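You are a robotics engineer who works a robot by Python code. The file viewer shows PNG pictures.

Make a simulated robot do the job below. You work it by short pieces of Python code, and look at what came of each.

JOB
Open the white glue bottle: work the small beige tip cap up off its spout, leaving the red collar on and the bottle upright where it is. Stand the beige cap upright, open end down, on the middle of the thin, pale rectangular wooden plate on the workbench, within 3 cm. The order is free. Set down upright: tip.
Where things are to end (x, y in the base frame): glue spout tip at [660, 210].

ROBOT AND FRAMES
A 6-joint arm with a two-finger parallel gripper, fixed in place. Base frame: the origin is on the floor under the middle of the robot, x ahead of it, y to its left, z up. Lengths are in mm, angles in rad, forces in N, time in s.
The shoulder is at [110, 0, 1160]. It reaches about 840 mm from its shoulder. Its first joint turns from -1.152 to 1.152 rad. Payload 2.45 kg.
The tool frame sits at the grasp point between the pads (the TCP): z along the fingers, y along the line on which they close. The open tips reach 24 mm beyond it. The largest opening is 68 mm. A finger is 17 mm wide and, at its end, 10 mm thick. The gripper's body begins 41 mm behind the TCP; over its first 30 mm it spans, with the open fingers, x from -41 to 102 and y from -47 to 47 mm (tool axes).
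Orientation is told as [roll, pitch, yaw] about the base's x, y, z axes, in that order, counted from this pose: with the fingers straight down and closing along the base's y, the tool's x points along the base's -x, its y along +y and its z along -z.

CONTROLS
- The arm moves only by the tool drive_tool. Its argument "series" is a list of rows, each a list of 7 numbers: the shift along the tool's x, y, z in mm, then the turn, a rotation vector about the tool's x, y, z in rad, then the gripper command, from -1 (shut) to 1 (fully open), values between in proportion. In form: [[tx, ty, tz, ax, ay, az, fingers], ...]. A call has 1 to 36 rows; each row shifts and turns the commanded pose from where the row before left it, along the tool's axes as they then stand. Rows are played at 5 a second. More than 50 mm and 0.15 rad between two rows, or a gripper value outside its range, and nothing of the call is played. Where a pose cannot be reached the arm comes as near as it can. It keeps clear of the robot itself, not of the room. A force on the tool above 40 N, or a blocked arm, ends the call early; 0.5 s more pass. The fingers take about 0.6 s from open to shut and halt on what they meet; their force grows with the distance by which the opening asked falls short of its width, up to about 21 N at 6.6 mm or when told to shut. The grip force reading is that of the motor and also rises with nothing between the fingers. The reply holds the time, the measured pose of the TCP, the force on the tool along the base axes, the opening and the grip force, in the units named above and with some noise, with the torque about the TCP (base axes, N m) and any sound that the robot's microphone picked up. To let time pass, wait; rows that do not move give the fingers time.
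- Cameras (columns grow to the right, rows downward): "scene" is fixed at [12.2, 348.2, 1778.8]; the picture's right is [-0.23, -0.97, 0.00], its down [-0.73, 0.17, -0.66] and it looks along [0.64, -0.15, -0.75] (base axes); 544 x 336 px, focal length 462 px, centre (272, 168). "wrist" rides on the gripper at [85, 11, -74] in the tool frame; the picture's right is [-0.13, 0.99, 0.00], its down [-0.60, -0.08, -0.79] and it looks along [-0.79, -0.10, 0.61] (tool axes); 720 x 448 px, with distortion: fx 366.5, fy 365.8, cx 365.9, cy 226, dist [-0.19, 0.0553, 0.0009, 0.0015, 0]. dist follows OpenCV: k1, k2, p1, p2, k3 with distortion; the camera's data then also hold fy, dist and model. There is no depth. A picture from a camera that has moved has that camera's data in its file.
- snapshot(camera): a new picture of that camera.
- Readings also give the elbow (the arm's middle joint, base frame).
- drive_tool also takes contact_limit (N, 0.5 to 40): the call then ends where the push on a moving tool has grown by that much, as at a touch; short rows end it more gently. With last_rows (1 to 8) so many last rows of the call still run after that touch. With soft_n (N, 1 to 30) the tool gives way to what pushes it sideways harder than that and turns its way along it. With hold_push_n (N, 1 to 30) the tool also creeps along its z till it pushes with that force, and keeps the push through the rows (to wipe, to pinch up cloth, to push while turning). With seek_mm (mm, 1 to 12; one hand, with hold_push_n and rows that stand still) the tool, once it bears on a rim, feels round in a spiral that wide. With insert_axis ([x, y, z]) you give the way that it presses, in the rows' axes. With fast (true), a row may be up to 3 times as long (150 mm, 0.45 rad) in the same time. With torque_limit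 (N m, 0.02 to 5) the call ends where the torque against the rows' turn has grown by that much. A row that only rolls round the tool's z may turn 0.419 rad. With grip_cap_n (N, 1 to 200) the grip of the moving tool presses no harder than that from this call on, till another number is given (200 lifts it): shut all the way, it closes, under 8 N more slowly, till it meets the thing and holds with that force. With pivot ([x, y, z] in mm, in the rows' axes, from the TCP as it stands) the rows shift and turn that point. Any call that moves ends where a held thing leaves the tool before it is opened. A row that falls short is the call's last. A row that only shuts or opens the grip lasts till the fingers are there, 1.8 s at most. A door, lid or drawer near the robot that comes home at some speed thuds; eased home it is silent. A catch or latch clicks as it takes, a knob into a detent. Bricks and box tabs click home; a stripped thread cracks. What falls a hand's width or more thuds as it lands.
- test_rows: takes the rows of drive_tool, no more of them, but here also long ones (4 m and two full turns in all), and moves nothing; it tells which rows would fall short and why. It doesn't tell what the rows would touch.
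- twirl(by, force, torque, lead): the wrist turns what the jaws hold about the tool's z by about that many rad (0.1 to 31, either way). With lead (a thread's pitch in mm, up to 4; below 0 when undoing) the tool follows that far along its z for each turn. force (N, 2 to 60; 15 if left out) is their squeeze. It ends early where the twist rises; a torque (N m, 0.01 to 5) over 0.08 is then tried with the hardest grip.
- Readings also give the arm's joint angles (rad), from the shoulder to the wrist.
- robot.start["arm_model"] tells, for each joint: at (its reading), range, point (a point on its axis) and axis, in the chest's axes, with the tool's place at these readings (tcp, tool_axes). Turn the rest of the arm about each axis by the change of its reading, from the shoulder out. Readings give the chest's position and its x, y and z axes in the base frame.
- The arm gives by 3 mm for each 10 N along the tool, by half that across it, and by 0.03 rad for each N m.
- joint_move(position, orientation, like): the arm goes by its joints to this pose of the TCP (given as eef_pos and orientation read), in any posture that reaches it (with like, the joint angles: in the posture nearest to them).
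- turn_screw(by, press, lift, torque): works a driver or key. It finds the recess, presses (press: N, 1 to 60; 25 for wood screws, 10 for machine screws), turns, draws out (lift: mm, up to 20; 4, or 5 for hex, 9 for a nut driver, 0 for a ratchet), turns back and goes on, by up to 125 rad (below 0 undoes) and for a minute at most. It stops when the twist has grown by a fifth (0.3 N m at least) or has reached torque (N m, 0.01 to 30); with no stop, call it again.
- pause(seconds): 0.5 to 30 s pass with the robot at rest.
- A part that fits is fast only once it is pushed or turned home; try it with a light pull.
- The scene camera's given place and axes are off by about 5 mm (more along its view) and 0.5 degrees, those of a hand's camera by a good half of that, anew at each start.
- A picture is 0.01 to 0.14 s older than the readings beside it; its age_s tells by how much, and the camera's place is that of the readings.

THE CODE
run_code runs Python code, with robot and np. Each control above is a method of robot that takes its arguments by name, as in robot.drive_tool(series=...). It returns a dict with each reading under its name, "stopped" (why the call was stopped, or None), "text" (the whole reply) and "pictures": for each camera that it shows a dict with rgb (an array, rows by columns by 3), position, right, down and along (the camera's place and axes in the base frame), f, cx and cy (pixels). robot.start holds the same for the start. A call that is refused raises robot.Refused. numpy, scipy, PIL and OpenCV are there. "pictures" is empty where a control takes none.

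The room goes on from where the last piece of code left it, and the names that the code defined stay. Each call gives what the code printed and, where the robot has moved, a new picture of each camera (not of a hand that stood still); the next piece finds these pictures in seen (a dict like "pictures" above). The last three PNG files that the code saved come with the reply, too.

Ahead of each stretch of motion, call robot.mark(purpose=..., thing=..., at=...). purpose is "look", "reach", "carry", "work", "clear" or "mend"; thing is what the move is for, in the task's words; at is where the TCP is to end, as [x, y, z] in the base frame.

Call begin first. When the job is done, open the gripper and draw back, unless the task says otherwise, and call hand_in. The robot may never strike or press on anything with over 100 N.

Request:
begin()

```text
The code runs in /workdir/runs/start0.
time: 0.0
eef_pos: [486.0, 45.4, 1371.4]
orientation: [-0.002, -0.003, 0.001]
ft_force: [0.1, 0.1, -0.1]
torque: [-0.02, -0.01, -0.01]
gripper_width: 68.0
finger_force: 0.1
joint angles: [-0.12, 0.042, 0.0, 1.4, -0.002, 1.696, 0.119]
elbow: [151.6, 7.8, 1477.7]
chest position: [110.1, -0.1, 1158.9]
chest axes: [[1.0, 0.0, 0.0], [0.0, 1.0, 0.0], [0.0, 0.0, 1.0]]
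at 0 s; pictures: scene, wrist
```

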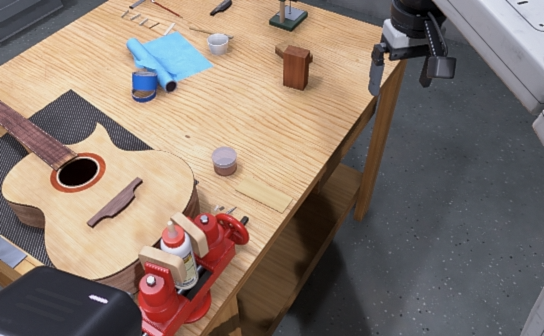

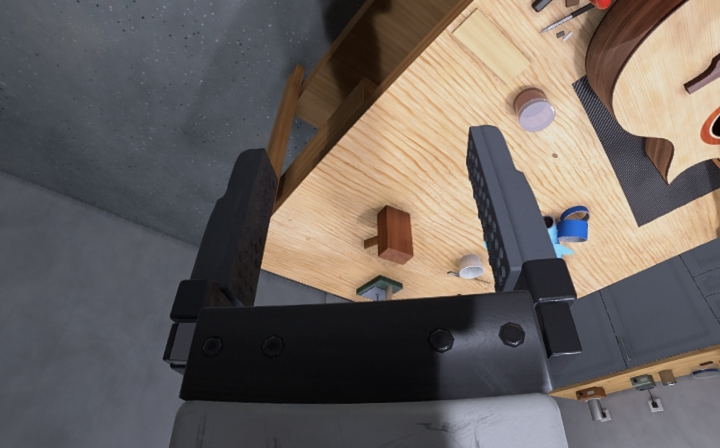

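```python
from PIL import Image
import cv2
s=robot.start
print(s.keys())
print(s['text'])
print(s['arm_model'])
for k,p in s['pictures'].items():
    print(k,{a:b for a,b in p.items() if a!='rgb'})
sc=s['pictures']['scene']; wr=s['pictures']['wrist']
def crop(p,box,k,name):
    im=Image.fromarray(p['rgb']).crop(box); im=im.resize((im.width*k,im.height*k),Image.BICUBIC); im.save(name)
crop(sc,(110,170,310,336),5,'a.png')
crop(wr,(420,0,720,160),4,'b.png')
crop(sc,(0,0,544,336),2,'c.png')
```

```text
dict_keys(['stopped', 'text', 'time', 'eef_pos', 'orientation', 'ft_force', 'torque', 'gripper_width', 'finger_force', 'joint angles', 'elbow', 'chest position', 'chest axes', 'pictures', 'arm_model'])
time: 0.0
eef_pos: [486.0, 45.4, 1371.4]
orientation: [-0.002, -0.003, 0.001]
ft_force: [0.1, 0.1, -0.1]
torque: [-0.02, -0.01, -0.01]
gripper_width: 68.0
finger_force: 0.1
joint angles: [-0.12, 0.042, 0.0, 1.4, -0.002, 1.696, 0.119]
elbow: [151.6, 7.8, 1477.7]
chest position: [110.1, -0.1, 1158.9]
chest axes: [[1.0, 0.0, 0.0], [0.0, 1.0, 0.0], [0.0, 0.0, 1.0]]
{'at': [-0.12078, 0.04171, 0.0, 1.39993, -0.00122, 1.69716, 0.11903], 'range': [[-1.11701, 1.11701], [-0.31416, 2.70526], [0.0, 0.0], [0.03491, 2.56563], [-2.86234, 2.86234], [-2.00713, 2.00713], [-3.00197, 3.00197]], 'point': [[0.0, 0.0, -118.0], [0.0, 0.0, 0.0], [3.9, 0.5, 95.0], [41.6, 5.0, 315.3], [146.0, 17.7, 357.9], [375.8, 45.6, 388.0], [376.0, 45.6, 322.0]], 'axis': [[0.0, 0.0, -1.0], [-0.1205, 0.9927, 0.0], [0.0, 0.0, 0.0], [-0.1205, 0.9927, 0.0], [0.9844, 0.1195, 0.1288], [-0.1203, 0.9927, -0.0013], [0.0029, -0.0009, -1.0]], 'slides': [False, False, False, False, False, False, False], 'tcp': [376.3, 45.4, 211.0], 'tool_axes': [[-1.0, -0.0017, -0.0029], [-0.0017, 1.0, -0.001], [0.0029, -0.0009, -1.0]]}
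scene {'position': array([  12.2,  348.2, 1778.8]), 'right': array([-0.2276, -0.9737,  0.    ]), 'down': array([-0.7344,  0.1717, -0.6566]), 'along': array([ 0.6394, -0.1495, -0.7542]), 'f': 461.6, 'cx': 272.0, 'cy': 168.0, 'age_s': 0.09}
wrist {'position': array([ 400.9,   57.5, 1443.5]), 'right': array([ 0.1266,  0.9919, -0.    ]), 'down': array([ 0.6018, -0.0768,  0.7949]), 'along': array([ 0.7886, -0.1006, -0.6067]), 'f': 366.5, 'cx': 365.9, 'cy': 226.0, 'fy': 365.8, 'dist': array([-0.19  ,  0.0553,  0.0009,  0.0015,  0.    ]), 'model': 'radial', 'age_s': 0.044}
at 0 s; pictures: a.png, b.png, c.png
```

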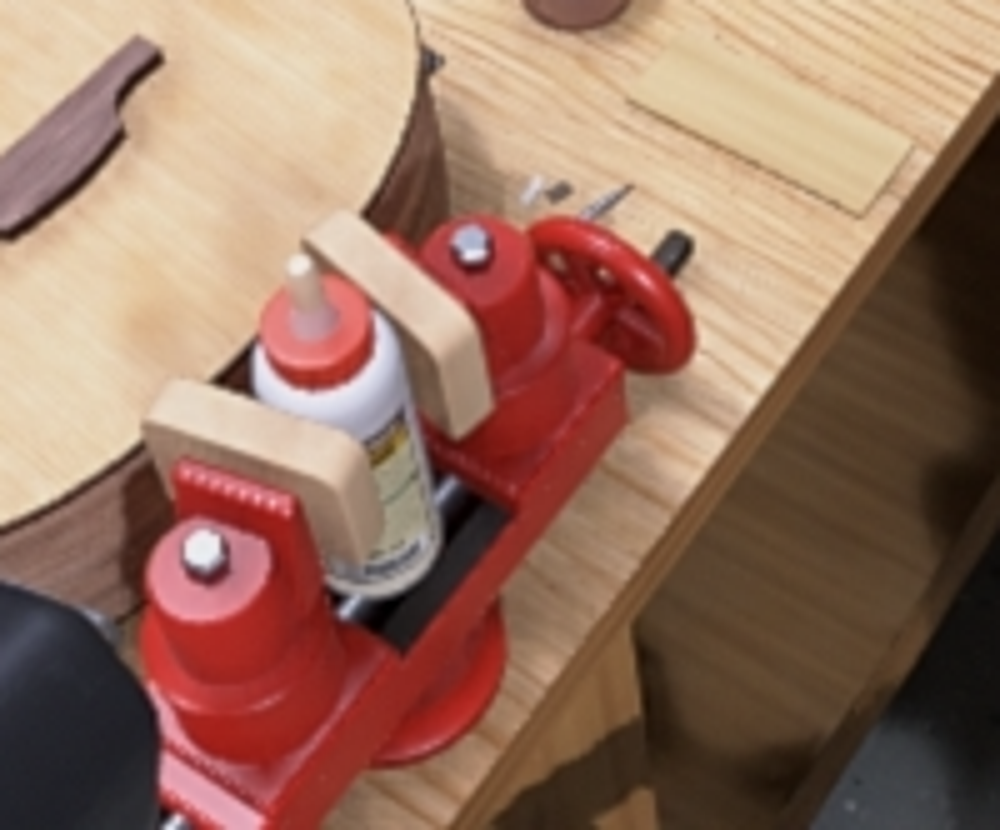

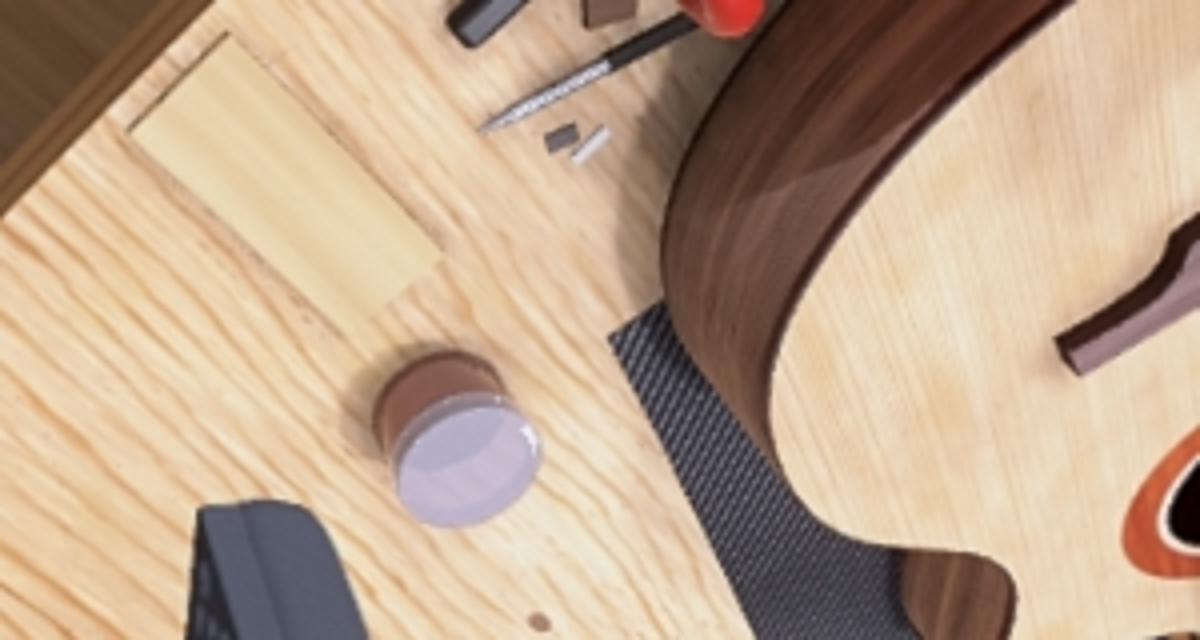

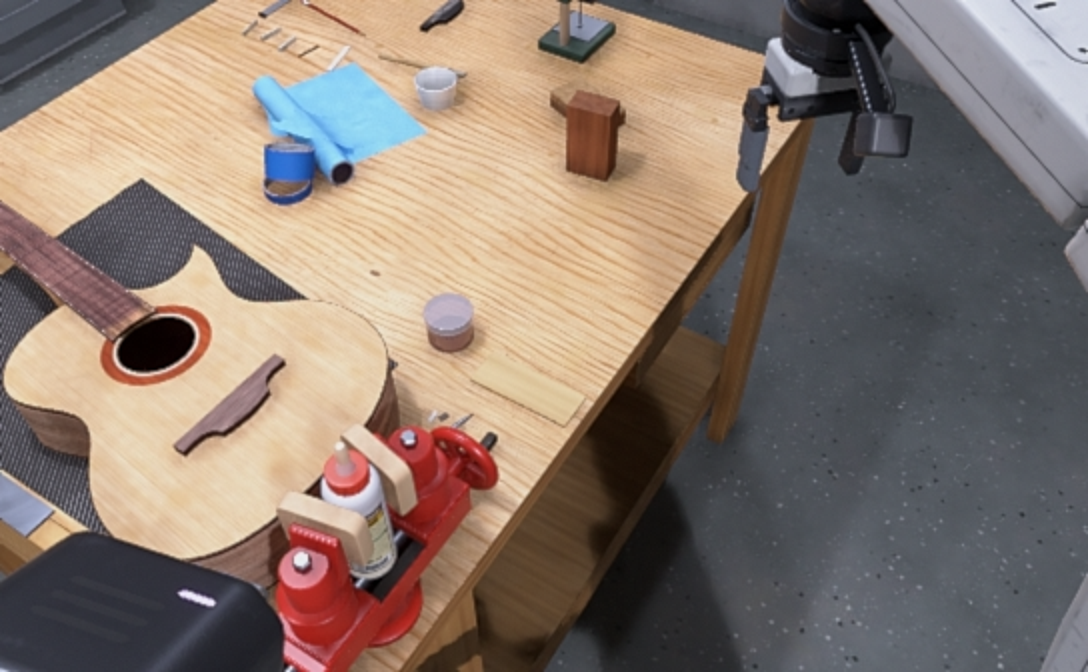

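```python
from scipy.spatial.transform import Rotation as Rot
np.set_printoptions(precision=3,suppress=True)
def ray(p,u,v):
    if 'dist' in p:
        K=np.array([[p['f'],0,p['cx']],[0,p['fy'],p['cy']],[0,0,1.]])
        x,y=cv2.undistortPointsIter(np.array([[[u,v]]],float),K,np.array(p['dist']),None,None,(3,100,1e-9))[0,0]
    else:
        x,y=(u-p['cx'])/p['f'],(v-p['cy'])/p['f']
    d=x*np.array(p['right'])+y*np.array(p['down'])+np.array(p['along'])
    return np.array(p['position'],float),d/np.linalg.norm(d)
def proj(p,P):
    d=np.array(P,float)-p['position']; c=np.array([d@p['right'],d@p['down'],d@p['along']])
    if 'dist' in p:
        K=np.array([[p['f'],0,p['cx']],[0,p['fy'],p['cy']],[0,0,1.]])
        return cv2.projectPoints(c[None],np.zeros(3),np.zeros(3),K,np.array(p['dist']))[0].ravel()
    return np.array([p['cx']+p['f']*c[0]/c[2],p['cy']+p['f']*c[1]/c[2]])
def tri(*rs):
    A=np.zeros((3,3));b=np.zeros(3)
    for o,d in rs:
        M=np.eye(3)-np.outer(d,d);A+=M;b+=M@o
    P=np.linalg.solve(A,b)
    return P,[round(float(np.linalg.norm(np.cross(P-o,d))),2) for o,d in rs]
def atz(r,z):
    o,d=r;return o+d*(z-o[2])/d[2]
C=[]
for a,b in [((282.4,213.2),(477.25,8.75)),((292.8,199.6),(452.5,33.25)),((247.6,177.4),(506.25,84.5)),((235.6,190),(530.75,64.25)),((187.5,136.3),(554.8,155.6))]:
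    P,e=tri(ray(sc,*a),ray(wr,*b));print(P,e);C.append(P)
print(np.mean(C[:4],0))
for z in range(1000,1300,25): print(z,atz(ray(sc,170,223),z),atz(ray(sc,173,233),z),atz(ray(sc,186,280),z))
crop(sc,(150,205,210,265),14,'a.png')
```

```text
[604.667 186.406 918.829] [1.55, 1.55]
[639.897 152.781 915.319] [2.09, 2.09]
[730.529 243.084 918.188] [3.8, 3.8]
[696.737 278.278 918.741] [2.59, 2.59]
[901.36  368.881 918.187] [0.96, 0.96]
[667.957 215.137 917.769]
1000 [ 575.589  428.769 1000.   ] [ 550.128  425.016 1000.   ] [ 441.547  410.92  1000.   ]
1025 [ 557.504  426.182 1025.   ] [ 532.861  422.55  1025.   ] [ 427.764  408.907 1025.   ]
1050 [ 539.419  423.596 1050.   ] [ 515.593  420.084 1050.   ] [ 413.982  406.893 1050.   ]
1075 [ 521.334  421.01  1075.   ] [ 498.325  417.618 1075.   ] [ 400.2   404.88 1075.  ]
1100 [ 503.248  418.423 1100.   ] [ 481.057  415.152 1100.   ] [ 386.417  402.866 1100.   ]
1125 [ 485.163  415.837 1125.   ] [ 463.789  412.686 1125.   ] [ 372.635  400.853 1125.   ]
1150 [ 467.078  413.251 1150.   ] [ 446.521  410.221 1150.   ] [ 358.853  398.84  1150.   ]
1175 [ 448.993  410.664 1175.   ] [ 429.253  407.755 1175.   ] [ 345.07   396.826 1175.   ]
1200 [ 430.908  408.078 1200.   ] [ 411.986  405.289 1200.   ] [ 331.288  394.813 1200.   ]
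1225 [ 412.823  405.492 1225.   ] [ 394.718  402.823 1225.   ] [ 317.506  392.8   1225.   ]
1250 [ 394.737  402.906 1250.   ] [ 377.45   400.357 1250.   ] [ 303.723  390.786 1250.   ]
1275 [ 376.652  400.319 1275.   ] [ 360.182  397.891 1275.   ] [ 289.941  388.773 1275.   ]
at 0 s; pictures: a.png
```

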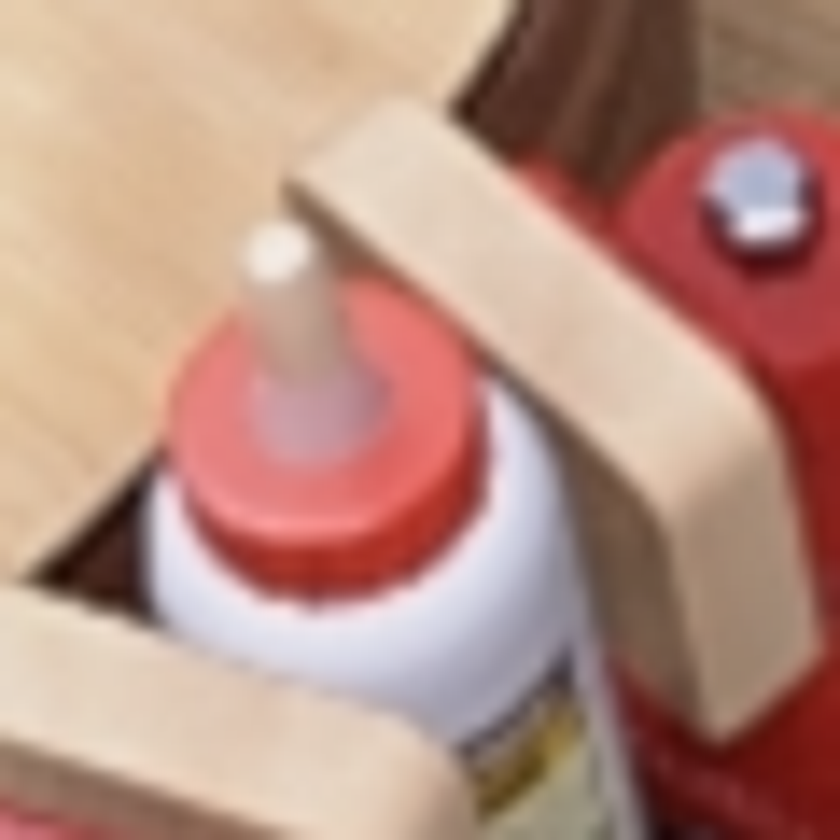

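```python
R0=np.diag([-1.,1,-1])
def Rof(o): return Rot.from_euler('xyz',o).as_matrix()@R0
def gcmd(w): return float(np.clip(w/34-1,-1,1))
last=robot.start
def rows_from(poses,gs,p=None,R=None):
    p=np.array(last['eef_pos'],float) if p is None else p
    R=Rof(last['orientation']) if R is None else R
    rows=[]
    for (q,Q),g in zip(poses,gs):
        rows.append([*map(float,R.T@(q-p)),*map(float,Rot.from_matrix(R.T@Q).as_rotvec()),float(g)]);p,R=q,Q
    return rows
def ease(t): return t*t*(3-2*t)
def line(P,o,n,g0,g1):
    p=np.array(last['eef_pos'],float);R=Rof(last['orientation']);Q=Rof(o)
    rv=Rot.from_matrix(R.T@Q).as_rotvec()
    S=[ease((i+1)/n) for i in range(n)]
    return rows_from([(p+(np.array(P)-p)*s,R@Rot.from_rotvec(rv*s).as_matrix()) for s in S],[g0+(g1-g0)*s for s in S])
def drive(rows,**k):
    global last
    last=robot.drive_tool(series=rows,**k);print(last['text']);return last
T=[425,402,1295]
rows=line(T,[0,0,0.6],14,1,gcmd(36))
print(robot.test_rows(series=rows)['text'])
robot.mark(purpose='reach',thing='beige tip cap',at=T)
r1=drive(rows)
w1=r1['pictures']['wrist']
```

```text
every row is in reach
time: 3.5
eef_pos: [424.4, 402.9, 1292.1]
orientation: [0.003, -0.004, 0.598]
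ft_force: [0.6, 0.1, 0.1]
torque: [0.02, 0.02, -0.01]
gripper_width: 35.0
finger_force: 0.0
joint angles: [-0.908, 0.466, 0.0, 1.075, 0.002, 1.595, 0.311]
elbow: [212.9, 131.5, 1429.8]
joints allow a turn about the tool's z of: [2.618, -3.316]
chest position: [110.1, -0.1, 1158.9]
chest axes: [[1.0, 0.0, 0.0], [0.0, 1.0, 0.0], [0.0, 0.0, 1.0]]
Traceback (most recent call last):
  File "code3", line 27, in <module>
    w1=r1['pictures']['wrist']
       ~~~~~~~~~~~~~~^^^^^^^^^
KeyError: 'wrist'
at 4 s; pictures: scene, wrist
```

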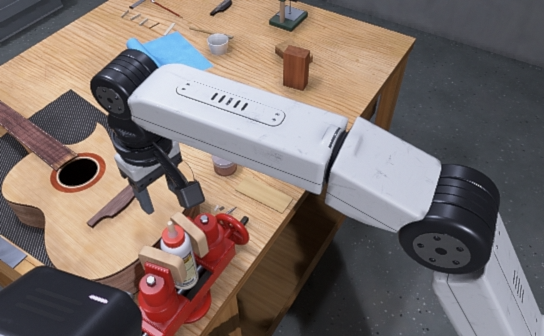

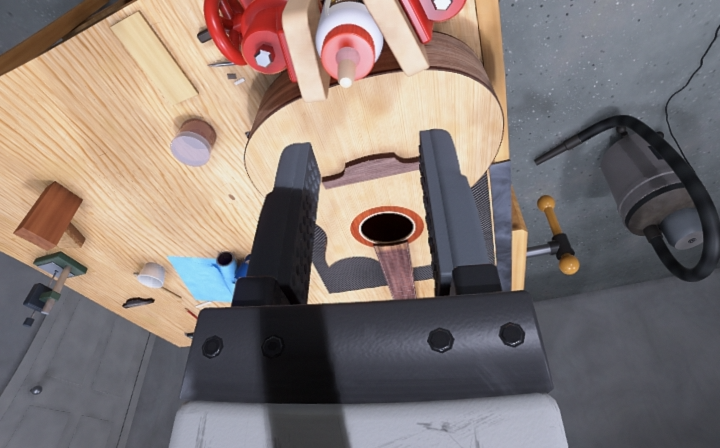

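```python
w1=seen['wrist'];s1=seen['scene']
print({a:b for a,b in w1.items() if a!='rgb'})
crop(w1,(300,0,400,100),9,'a.png')
crop(w1,(180,0,500,180),4,'b.png')
crop(w1,(90,0,250,130),6,'c.png')
print(tri(ray(sc,169.4,222.6),ray(w1,346,82)))
```

```text
{'position': array([ 347.7,  364.3, 1365.1]), 'right': array([-0.451,  0.893,  0.003]), 'down': array([0.541, 0.271, 0.796]), 'along': array([ 0.71 ,  0.36 , -0.605]), 'f': 366.5, 'cx': 365.9, 'cy': 226.0, 'fy': 365.8, 'dist': array([-0.19 ,  0.055,  0.001,  0.002,  0.   ]), 'model': 'radial', 'age_s': 0.042}
(array([ 472.86 ,  413.744, 1141.665]), [1.59, 1.59])
at 4 s; pictures: a.png, b.png, c.png
```

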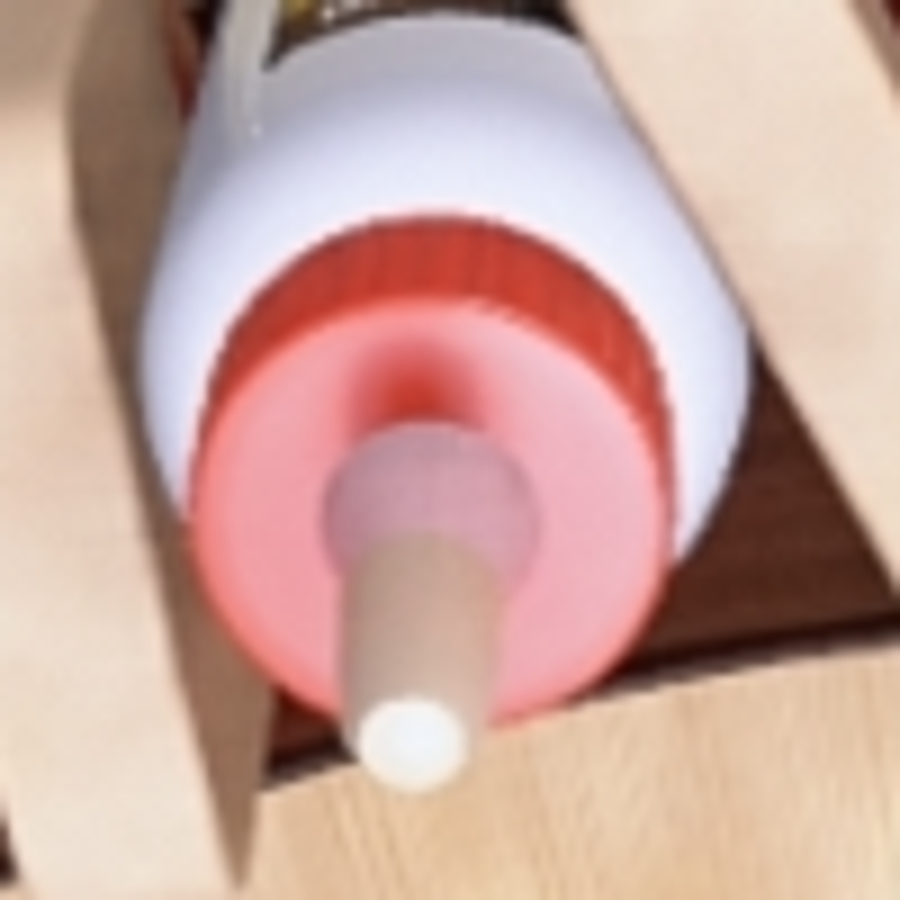

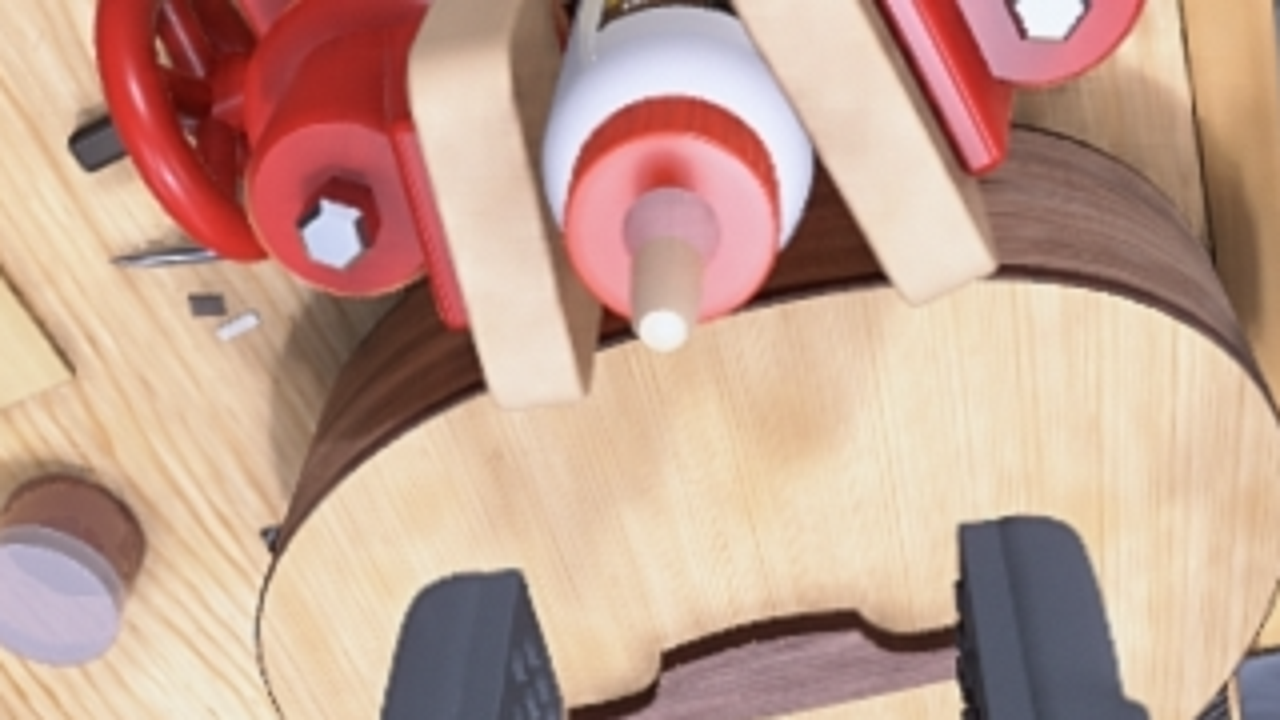

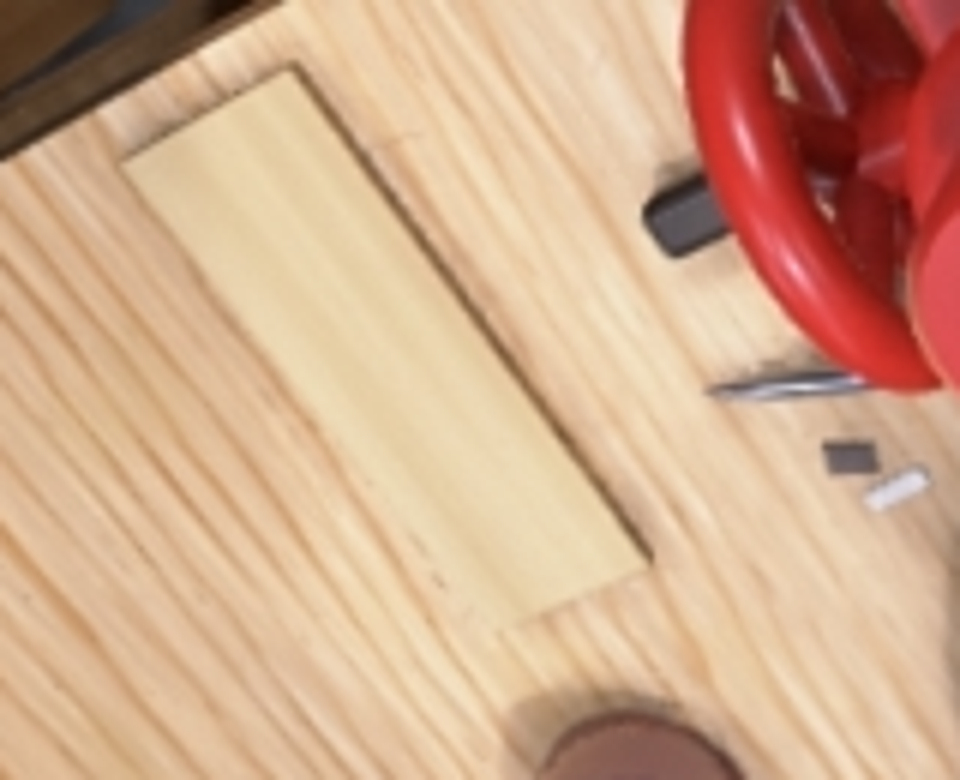

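```python
def px(box,k,x,y): return (box[0]+x/k-0.5,box[1]+y/k-0.5)
c1=[px((90,0),6,*q) for q in [(292,68),(124,164),(500,630),(650,565)]]
c0=[px((420,0),4,*q) for q in [(229,36),(130,134),(345,338),(443,257)]]
cs=[px((110,170),5,*q) for q in [(862,214),(914,147),(688,37),(628,98)]]
PP=[]
for a,b,c in zip(c0,c1,cs):
    P,e=tri(ray(wr,*a),ray(w1,*b));PP.append(P);print(P,e,proj(sc,P)-c)
print(np.mean(PP,0))
print('knot',tri(ray(wr,554.3,155.1),ray(w1,231.5,197)))
print('bolt1',tri(ray(sc,*px((150,205),14,758,185)),ray(w1,*px((180,0),4,332,235))))
print('bolt2',tri(ray(sc,*px((110,170),5,204,548)),ray(w1,*px((180,0),4,1048,12))))
print('collar',tri(ray(sc,*px((150,205),14,322,408)),ray(w1,*px((300,0),9,430,520))))
print('captop',tri(ray(sc,*px((150,205),14,278,250)),ray(w1,*px((300,0),9,413,745))))
```

```text
[602.872 184.975 924.959] [0.4, 0.4] [ 0.909 -0.694]
[636.36  151.21  926.444] [0.01, 0.01] [ 1.134 -1.839]
[729.84  241.903 923.694] [0.41, 0.41] [ 0.233 -2.231]
[694.218 275.619 925.875] [0.3, 0.3] [ 1.099 -1.329]
[665.822 213.427 925.243]
knot (array([896.125, 364.75 , 924.23 ]), [0.49, 0.49])
bolt1 (array([ 497.094,  356.521, 1107.486]), [2.71, 2.71])
bolt2 (array([ 410.685,  460.489, 1081.834]), [1.34, 1.34])
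collar (array([ 469.15 ,  412.692, 1113.758]), [2.25, 2.25])
captop (array([ 473.655,  413.709, 1141.105]), [1.73, 1.73])
at 4 s; pictures: none, as the robot has not moved
```

```python
print(tri(ray(sc,*(np.array(px((150,205),14,278,250))+[0.85,-1.5])),ray(w1,*px((300,0),9,413,745))))
T=[476,414,1200]
robot.mark(purpose='reach',thing='beige tip cap',at=T)
r2=drive(line(T,[0,0,0.6],7,gcmd(36),gcmd(28)))
```

```text
(array([ 465.204,  410.484, 1156.337]), [1.77, 1.77])
time: 5.3
eef_pos: [478.5, 411.4, 1200.2]
orientation: [-0.003, 0.004, 0.599]
ft_force: [-0.5, -0.2, 0.3]
torque: [0.02, -0.02, 0.01]
gripper_width: 28.2
finger_force: 0.1
joint angles: [-0.843, 0.63, 0.0, 1.086, -0.002, 1.431, 0.244]
elbow: [248.5, 153.4, 1397.6]
joints allow a turn about the tool's z of: [2.618, -3.142]
chest position: [110.1, -0.1, 1158.9]
chest axes: [[1.0, 0.0, 0.0], [0.0, 1.0, 0.0], [0.0, 0.0, 1.0]]
at 5 s; pictures: scene, wrist
```

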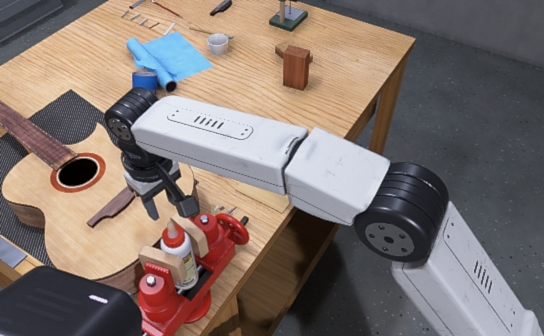

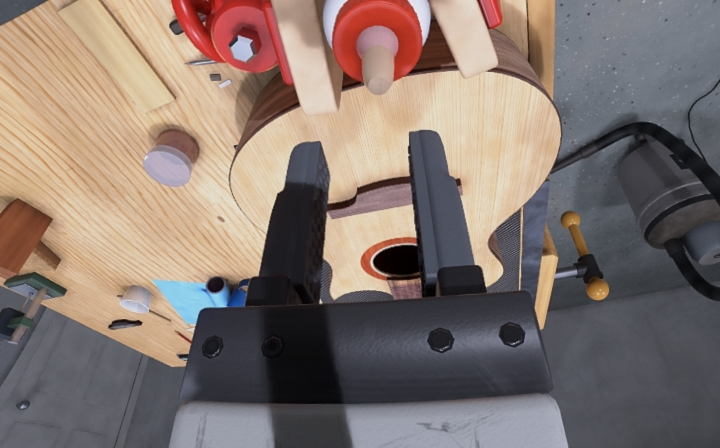

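```python
w2=seen['wrist'];s2=seen['scene']
print({a:b for a,b in w2.items() if a!='rgb'})
crop(w2,(320,0,440,110),8,'a.png')
crop(w2,(260,110,500,320),4,'b.png')
for i in range(4):
    q=robot.snapshot(camera='wrist'); print(q['text'] if i==0 else '', q['pictures']['wrist']['position'],q['pictures']['wrist']['along'])
```

```text
{'position': array([ 402.3,  373.6, 1274.7]), 'right': array([-0.451,  0.892, -0.004]), 'down': array([0.544, 0.279, 0.791]), 'along': array([ 0.707,  0.355, -0.611]), 'f': 366.5, 'cx': 365.9, 'cy': 226.0, 'fy': 365.8, 'dist': array([-0.19 ,  0.055,  0.001,  0.002,  0.   ]), 'model': 'radial', 'age_s': 0.043}
taken [ 402.3  373.6 1274.7] [ 0.707  0.355 -0.611]
 [ 402.3  373.6 1274.7] [ 0.707  0.355 -0.611]
 [ 402.3  373.6 1274.7] [ 0.707  0.355 -0.611]
 [ 402.3  373.6 1274.7] [ 0.707  0.355 -0.611]
at 5 s; pictures: a.png, b.png
```

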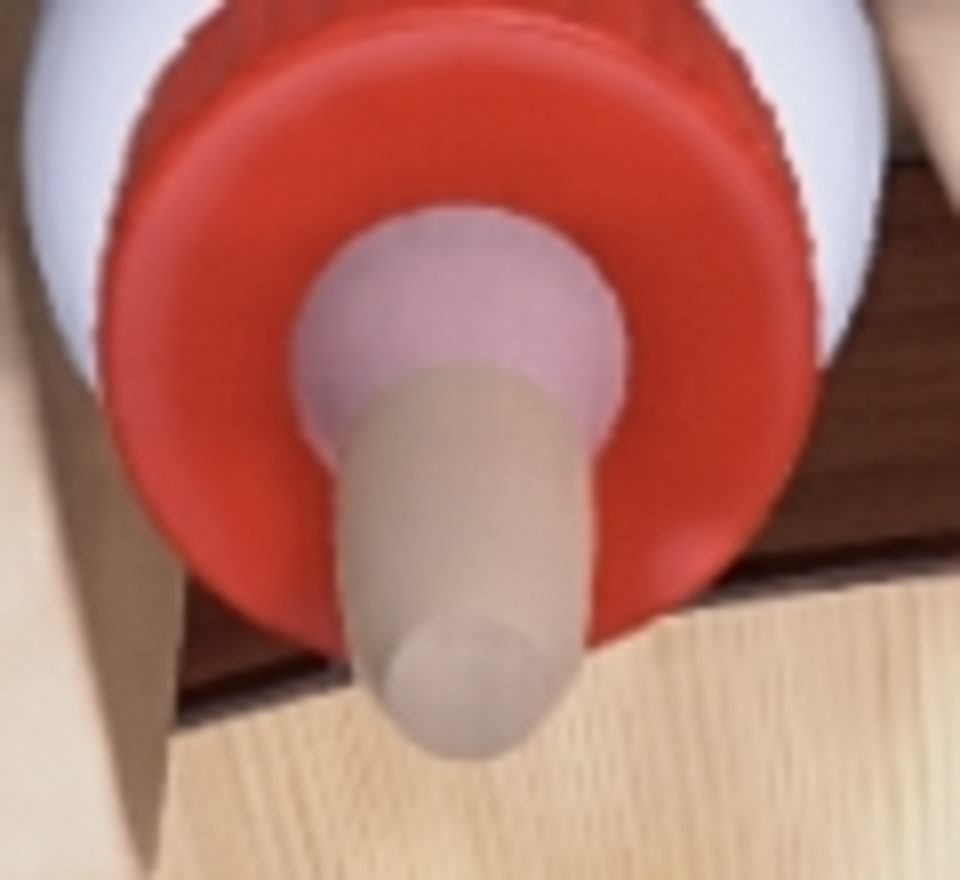

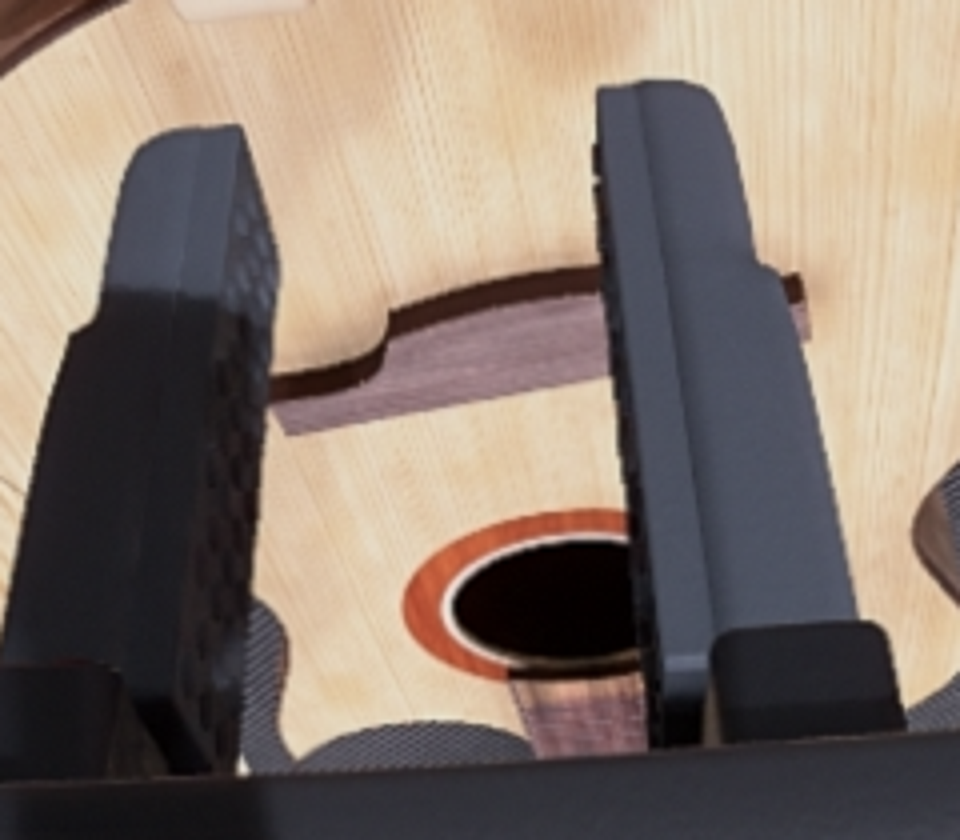

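```python
from scipy.optimize import least_squares
A=lambda x,y:px((300,0),9,x,y)
B=lambda x,y:px((320,0),8,x,y)
print('top',tri(ray(w1,*A(413,745)),ray(w2,*B(470,690))))
print('spout base',tri(ray(w1,*A(431,521)),ray(w2,*B(461,360))))
print('bolt',tri(ray(w1,*px((180,0),4,332,235)),ray(w2,241.5,50)))
obs={'collar':[(w1,[A(190,530),A(215,620),A(280,692),A(560,703),A(640,630),A(672,530)]),(w2,[B(101,360),B(130,490),B(200,582),B(300,642),B(620,640),B(720,585),B(795,470),B(820,340)])],
'spout':[(w1,[A(323,520),A(350,452),A(430,420),A(510,452),A(540,520)]),(w2,[B(292,360),B(335,255),B(460,203),B(585,255),B(629,360),B(610,435),B(312,440)])],
'capb':[(w1,[A(422,529),A(365,550),A(480,550),A(341,600),A(503,600)]),(w2,[B(465,360),B(380,392),B(550,392),B(336,490),B(594,490)])],
'capt':[(w1,[A(413,696),A(359,745),A(468,745),A(413,793)]),(w2,[B(470,617),B(387,690),B(553,690),B(470,762)])]}
names=list(obs)
def res(x):
    r=[]
    for i,n in enumerate(names):
        z,rad=x[2+2*i:4+2*i]
        for p,pts in obs[n]:
            off=x[-2:] if p is w1 else 0
            for q in pts: r.append(np.linalg.norm(atz(ray(p,*q),z)[:2]+off-x[:2])-rad)
    return np.r_[r,x[-2:]*0.15]
f=least_squares(res,[470,413,1115,18,1118,8,1128,6,1145,3,0,0]);print(f.x,np.abs(f.fun).max())
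# finger tip corners in tool frame
def tool(r,P): return Rof(r['orientation']).T@(np.array(P)-r['eef_pos'])
def base(r,t): return np.array(r['eef_pos'])+Rof(r['orientation'])@np.array(t,float)
for t in [(8.5,-14.1,24),(8.5,14.1,24),(-8.5,-14.1,24),(0,0,24),(0,0,0)]:
    u=proj(w2,base(r2,t));print(t,u,(u+0.5-[260,110])*4)
print(tool(r2,w2['position']))
```

```text
top (array([ 462.909,  408.573, 1157.698]), [0.23, 0.23])
spout base (array([ 460.983,  407.806, 1128.164]), [0.26, 0.26])
bolt (array([ 503.701,  353.718, 1099.164]), [0.29, 0.29])
[ 459.688  406.862 1132.022   18.076 1131.573    8.416 1144.062    5.997
 1163.495    3.633   -0.189   -0.587] 0.43001366476442815
(8.5, -14.1, 24) [320.496 137.54 ] [243.985 112.159]
(8.5, 14.1, 24) [403.953 128.738] [577.814  76.952]
(-8.5, -14.1, 24) [330.552 173.043] [284.207 254.173]
(0, 0, 24) [365.069 152.005] [422.278 170.02 ]
(0, 0, 0) [364.861 203.471] [421.443 375.885]
[ 84.543  11.521 -74.197]
at 5 s; pictures: none, as the robot has not moved
```

```python
T=[461.5,407.0,1188]
robot.mark(purpose='reach',thing='beige tip cap',at=T)
r3=drive(line(T,[0,0,0.6],5,gcmd(28),gcmd(28)))
```

```text
time: 6.6
eef_pos: [460.2, 409.4, 1190.2]
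orientation: [0.001, -0.001, 0.604]
ft_force: [-0.3, 0.4, 0.0]
torque: [0.01, 0.0, 0.0]
gripper_width: 28.2
finger_force: 0.0
joint angles: [-0.862, 0.572, 0.0, 1.21, 0.0, 1.358, 0.26]
elbow: [237.2, 147.2, 1412.8]
joints allow a turn about the tool's z of: [2.618, -3.142]
chest position: [110.1, -0.1, 1158.9]
chest axes: [[1.0, 0.0, 0.0], [0.0, 1.0, 0.0], [0.0, 0.0, 1.0]]
at 7 s; pictures: scene, wrist
```

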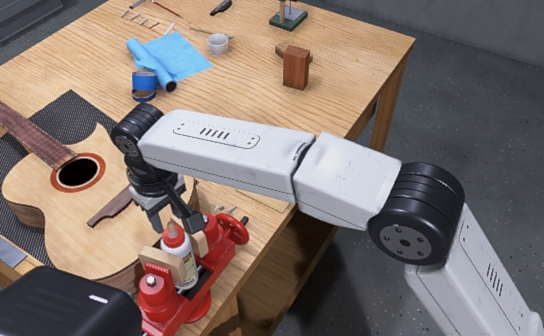

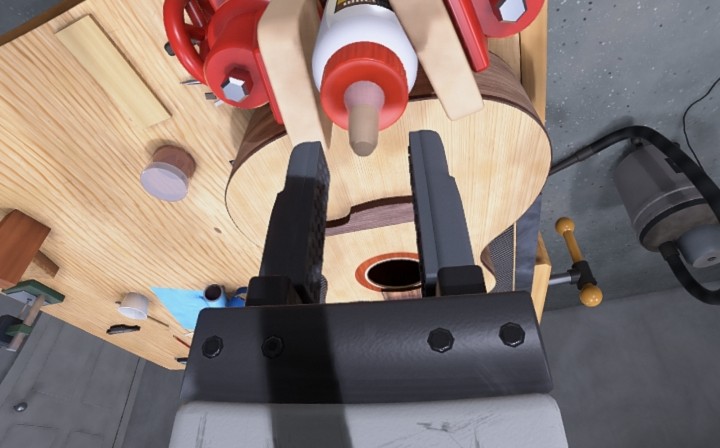

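```python
w3=seen['wrist'];s3=seen['scene']
crop(w3,(305,40,425,170),8,'a.png')
crop(s3,(130,180,220,260),10,'b.png')
```

```text
at 7 s; pictures: a.png, b.png
```

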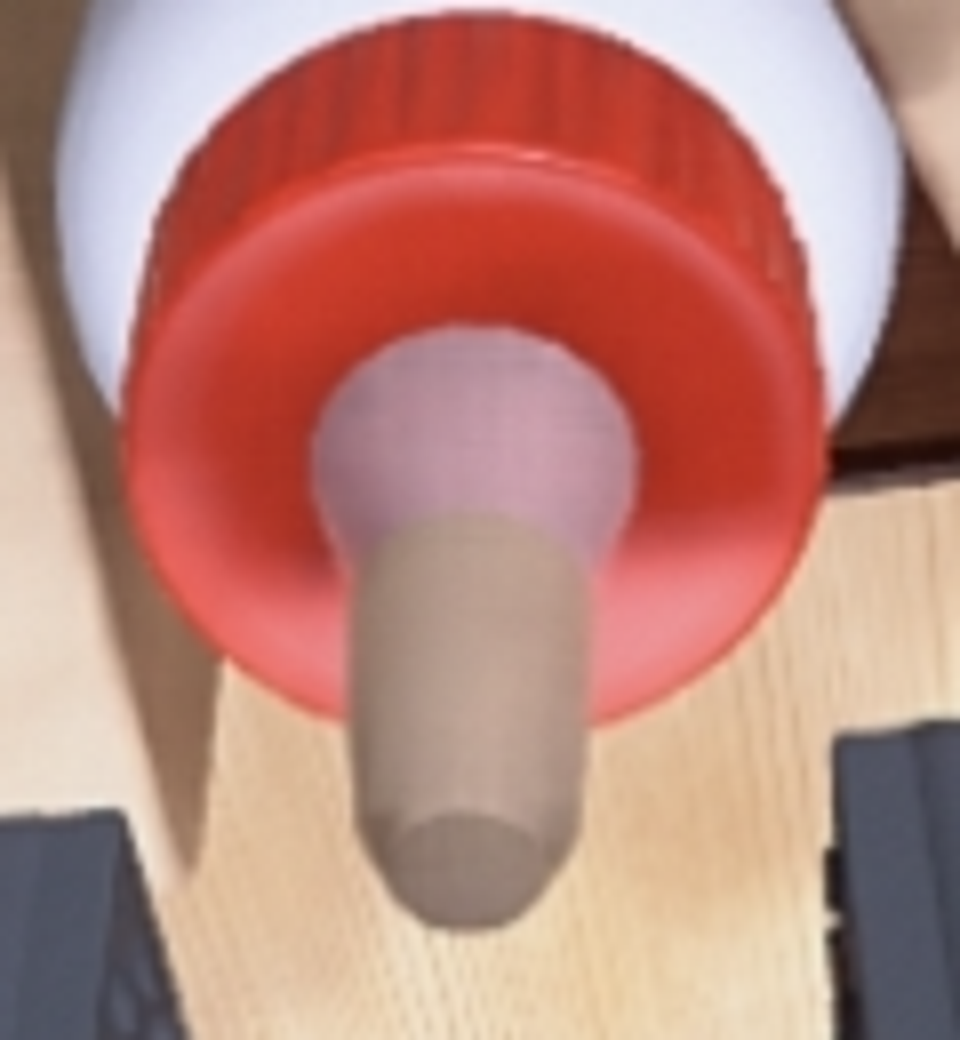

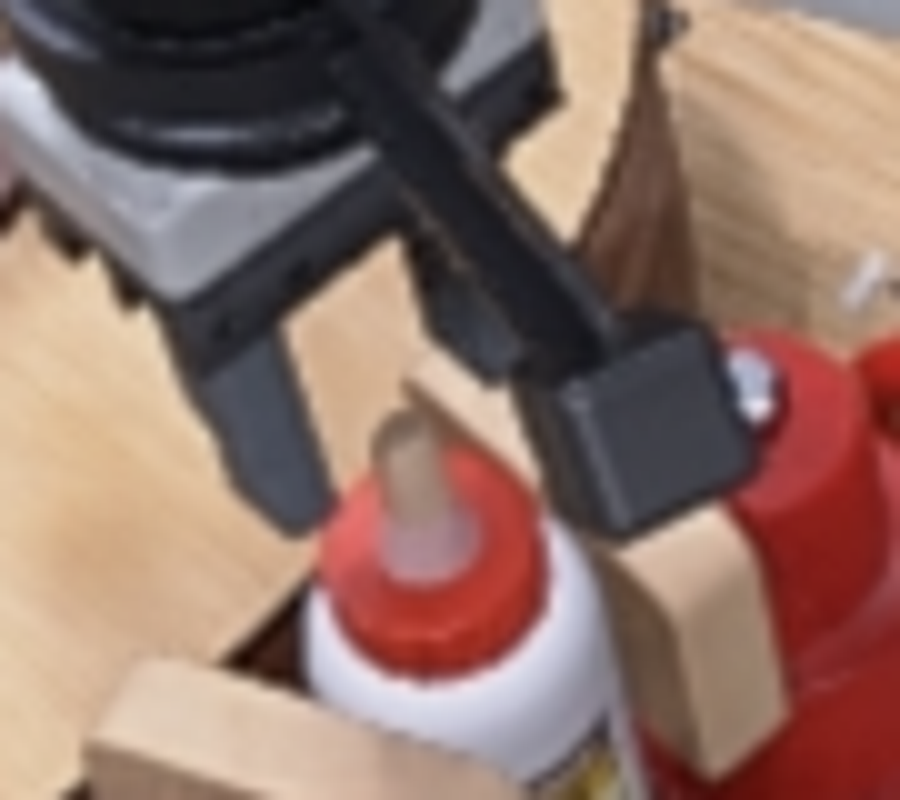

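```python
D=lambda x,y:px((305,40),8,x,y)
obs['collar'].append((w3,[D(122,450),D(150,565),D(222,660),D(320,718),D(620,718),D(720,665),D(800,560),D(829,440)]))
obs['spout'].append((w3,[D(311,465),D(355,368),D(475,323),D(595,368),D(639,465),D(618,540),D(332,535)]))
obs['capb'].append((w3,[D(472,509),D(390,537),D(555,537),D(349,620),D(594,620)]))
obs['capt'].append((w3,[D(468,812),D(391,872),D(546,872),D(468,933)]))
views=[(w1,r1),(w2,r2),(w3,r3),(wr,robot.start)]
Rc0=Rof(r3['orientation']).T@np.c_[w3['right'],w3['down'],w3['along']]; Rc0=Rot.from_matrix(Rc0).as_matrix(); tc0=tool(r3,w3['position'])
for w,r in views: print(tool(r,w['position']),Rof(r['orientation']).T@w['along'])
K=np.array([[366.5,0,365.9],[0,365.8,226],[0,0,1.]]);dist=np.array(w1['dist'])
def und(pts): return cv2.undistortPointsIter(np.array(pts,float).reshape(-1,1,2),K,dist,None,None,(3,100,1e-9)).reshape(-1,2)
sift=cv2.SIFT_create(4000,contrastThreshold=0.02)
mask=np.full((448,720),255,np.uint8);mask[270:,150:590]=0;mask[120:,235:335]=0;mask[120:,400:500]=0
kp=[sift.detectAndCompute(cv2.cvtColor(w['rgb'],cv2.COLOR_RGB2GRAY),mask) for w,_ in views]
M=[]
for i,j in [(0,1),(0,2),(1,2),(0,3)]:
    m=cv2.BFMatcher().knnMatch(kp[i][1],kp[j][1],k=2);a=[];b=[]
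    for x,y in m:
        if x.distance<0.7*y.distance:
            u,v=kp[i][0][x.queryIdx].pt,kp[j][0][x.trainIdx].pt
            P,e=tri(ray(views[i][0],*u),ray(views[j][0],*v))
            if (P-views[i][0]['position'])@views[i][0]['along']>50 and np.linalg.norm(proj(views[i][0],P)-u)<2: a.append(u);b.append(v)
    if (i,j)==(0,3): a+=c1;b+=c0
    print(i,j,len(a));M.append((i,j,np.c_[und(a),np.ones(len(a))],np.c_[und(b),np.ones(len(a))]))
E=lambda x,y:px((260,110),4,x,y)
fing=[((1,-1,14.1),E(240,125)),((1,1,14.1),E(598,88)),((-1,-1,14.1),E(280,268)),((1,-1,17.5),px((180,0),4,521,569)),((1,1,17.5),px((180,0),4,960,524))]
fu=und([q for _,q in fing])
O={n:[([w is p for w,_ in views].index(True),np.c_[und(pts),np.ones(len(pts))]) for p,pts in obs[n]] for n in names}
def cams(x):
    Rc=Rc0@Rot.from_rotvec(x[10:13]).as_matrix();tc=tc0+x[13:16];out=[]
    for k,(w,r) in enumerate(views):
        d=x[19+6*k:25+6*k];R=Rot.from_rotvec(d[:3]).as_matrix()@Rof(r['orientation'])
        out.append((R@Rc,np.array(r['eef_pos'])+d[3:]+R@tc))
    return Rc,tc,out
def res2(x):
    Rc,tc,cs_=cams(x);r=[x[10:13]/0.004,x[13:16]/2.,x[16:19]/0.5]
    for k in range(4): r+= [x[19+6*k:22+6*k]/0.001,x[22+6*k:25+6*k]/0.3]
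    for i,n in enumerate(names):
        z,rad=x[2+2*i:4+2*i]
        for k,u in O[n]:
            R,t=cs_[k];d=u@R.T;P=t+d*((z-t[2])/d[:,2])[:,None]
            r.append((np.linalg.norm(P[:,:2]-x[:2],axis=1)-rad)/(0.35 if k==0 else 0.2))
    for i,j,a,b in M:
        da=a@cs_[i][0].T;db=b@cs_[j][0].T;t=cs_[j][1]-cs_[i][1]
        n1=np.cross(t,da);n2=np.cross(t,db)
        r.append((n1*db).sum(1)/np.sqrt((n1**2).sum(1)+(n2**2).sum(1))*366/0.5)
    for ((sx,sy,h),_),u in zip(fing,fu):
        c=Rc.T@(np.array([sx*(8.5+x[16]),sy*(h+0.5+x[17]),24+x[18]])-tc);r.append((c[:2]/c[2]-u)*366/0.5)
    return np.concatenate(r)
x0=np.r_[f.x[:10],np.zeros(33)]
g=least_squares(res2,x0,loss='soft_l1',x_scale='jac');X=g.x
sd=np.sqrt(np.diag(np.linalg.inv(g.jac.T@g.jac)))
print(X[:10],sd[:10]);print(X[10:19],sd[10:19]);print(X[19:].reshape(4,6))
print('cap top in tool',tool(r3,[X[0],X[1],X[8]]),'bottom',tool(r3,[X[0],X[1],X[6]]))
```

```text
[ 84.828  11.5   -73.306] [-0.787 -0.104  0.608]
[ 84.543  11.521 -74.197] [-0.787 -0.104  0.609]
[ 85.887  10.547 -73.275] [-0.787 -0.104  0.608]
[ 84.871  12.04  -72.379] [-0.787 -0.1    0.609]
0 1 180
0 2 163
1 2 219
0 3 20
[ 458.706  405.982 1133.538   17.875 1133.517    8.358 1146.023    5.915
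 1165.078    3.46 ] [1.316 0.78  2.167 0.196 2.158 0.099 2.069 0.104 1.936 0.085]
[ 0.003 -0.002  0.    -1.056  0.586  0.117  0.074  0.471 -0.01 ] [0.003 0.003 0.001 1.286 0.384 1.446 0.181 0.253 0.493]
[[ 0.    -0.     0.    -0.001  0.032 -0.04 ]
 [ 0.     0.    -0.    -0.037  0.467  0.844]
 [-0.001 -0.    -0.     0.004 -1.168 -0.425]
 [ 0.     0.    -0.     0.035  0.006  0.002]]
cap top in tool [ 3.196 -1.989 25.117] bottom [ 3.215 -2.008 44.172]
at 7 s; pictures: none, as the robot has not moved
```

```python
tc0=np.array([85.1,11.2,-73.7])
def pose_of(w):
    R=Rot.from_matrix(np.c_[w['right'],w['down'],w['along']]).as_matrix()@Rc0.T
    return {'eef_pos':np.array(w['position'])-R@tc0,'orientation':Rot.from_matrix(R@R0).as_euler('xyz')}
views=[(w,pose_of(w)) for w,_ in views]
print([v[1] for v in views])
g=least_squares(res2,X,loss='soft_l1',x_scale='jac');X=g.x
sd=np.sqrt(np.diag(np.linalg.inv(g.jac.T@g.jac)))
print(X[:10],sd[:10]);print(X[10:19],sd[10:19]);print(X[19:].reshape(4,6))
p3=views[2][1]
print('cap top in tool',tool(p3,[X[0],X[1],X[8]]),'bottom',tool(p3,[X[0],X[1],X[6]]))
for t in [(0,-17,24),(0,17,24),(8.5,14.6,24),(8.5,22,24),(-8.5,22,24),(8.5,-14.6,24),(-8.5,-14.6,24)]:
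    print(t,(proj(s3,base(p3,t))+0.5-[130,180])*10)
print((proj(s3,[X[0],X[1],X[8]])+0.5-[130,180])*10)
```

```text
[{'eef_pos': array([ 424.427,  403.351, 1291.703]), 'orientation': array([ 0.004, -0.004,  0.598])}, {'eef_pos': array([ 478.702,  411.974, 1200.61 ]), 'orientation': array([-0.002,  0.005,  0.599])}, {'eef_pos': array([ 459.923,  408.416, 1189.774]), 'orientation': array([ 0.001, -0.001,  0.604])}, {'eef_pos': array([ 486.156,   46.716, 1369.919]), 'orientation': array([ 0.002, -0.002,  0.003])}]
[ 458.92   406.329 1132.696   17.942 1132.686    8.391 1145.251    5.937
 1164.398    3.471] [1.314 0.687 1.98  0.188 1.984 0.097 1.915 0.104 1.801 0.083]
[ 0.003 -0.003  0.    -0.405  0.104  0.551  0.059  0.463 -0.033] [0.003 0.003 0.001 1.24  0.372 1.425 0.177 0.247 0.494]
[[-0.     0.     0.     0.018 -0.066  0.006]
 [ 0.    -0.     0.    -0.265  0.071  0.225]
 [-0.     0.    -0.     0.154 -0.015 -0.261]
 [ 0.    -0.    -0.     0.044  0.01   0.011]]
cap top in tool [ 2.037 -1.173 25.372] bottom [ 2.056 -1.193 44.519]
(0, -17, 24) [504.501 345.206]
(0, 17, 24) [339.418 475.319]
(8.5, 14.6, 24) [385.657 496.256]
(8.5, 22, 24) [348.83  525.567]
(-8.5, 22, 24) [280.537 464.65 ]
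(8.5, -14.6, 24) [527.487 383.373]
(-8.5, -14.6, 24) [459.033 325.321]
[438.15  417.016]
at 7 s; pictures: none, as the robot has not moved
```

```python
def sync(w=None):
    global last
    w=w or robot.snapshot(camera='wrist')['pictures']['wrist']
    last=pose_of(w);print('pose',last);return w
sync(w3)
T=[459.2,406.5,1173]
robot.mark(purpose='reach',thing='beige tip cap',at=T)
r4=drive(line(T,[0,0,0.604],5,gcmd(28),gcmd(22)))
w4=sync();p4=last
crop(w4,(305,80,425,210),8,'a.png')
def projc(p,P):
    Rc=Rc0@Rot.from_rotvec(X[10:13]).as_matrix();tc=tc0+X[13:16]
    c=Rc.T@(tool(p,P)-tc);return cv2.projectPoints(c[None],np.zeros(3),np.zeros(3),K,dist)[0].ravel()
print((projc(p4,[X[0],X[1],X[8]])+0.5-[305,80])*8, tool(p4,[X[0],X[1],X[8]]))
```

```text
pose {'eef_pos': array([ 459.923,  408.416, 1189.774]), 'orientation': array([ 0.001, -0.001,  0.604])}
time: 8.1
eef_pos: [458.8, 406.9, 1174.2]
orientation: [0.001, -0.001, 0.604]
ft_force: [0.5, -0.3, 0.6]
torque: [-0.01, 0.02, -0.03]
gripper_width: 22.1
finger_force: 0.1
joint angles: [-0.862, 0.574, 0.0, 1.251, 0.0, 1.312, 0.26]
elbow: [236.3, 148.2, 1411.7]
joints allow a turn about the tool's z of: [2.618, -3.142]
chest position: [110.1, -0.1, 1158.9]
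chest axes: [[1.0, 0.0, 0.0], [0.0, 1.0, 0.0], [0.0, 0.0, 1.0]]
pose {'eef_pos': array([ 459.223,  407.489, 1173.407]), 'orientation': array([ 0.001, -0.   ,  0.602])}
[476.613 837.247] [ 0.91  -0.796  9.007]
at 8 s; pictures: scene, wrist, a.png
```

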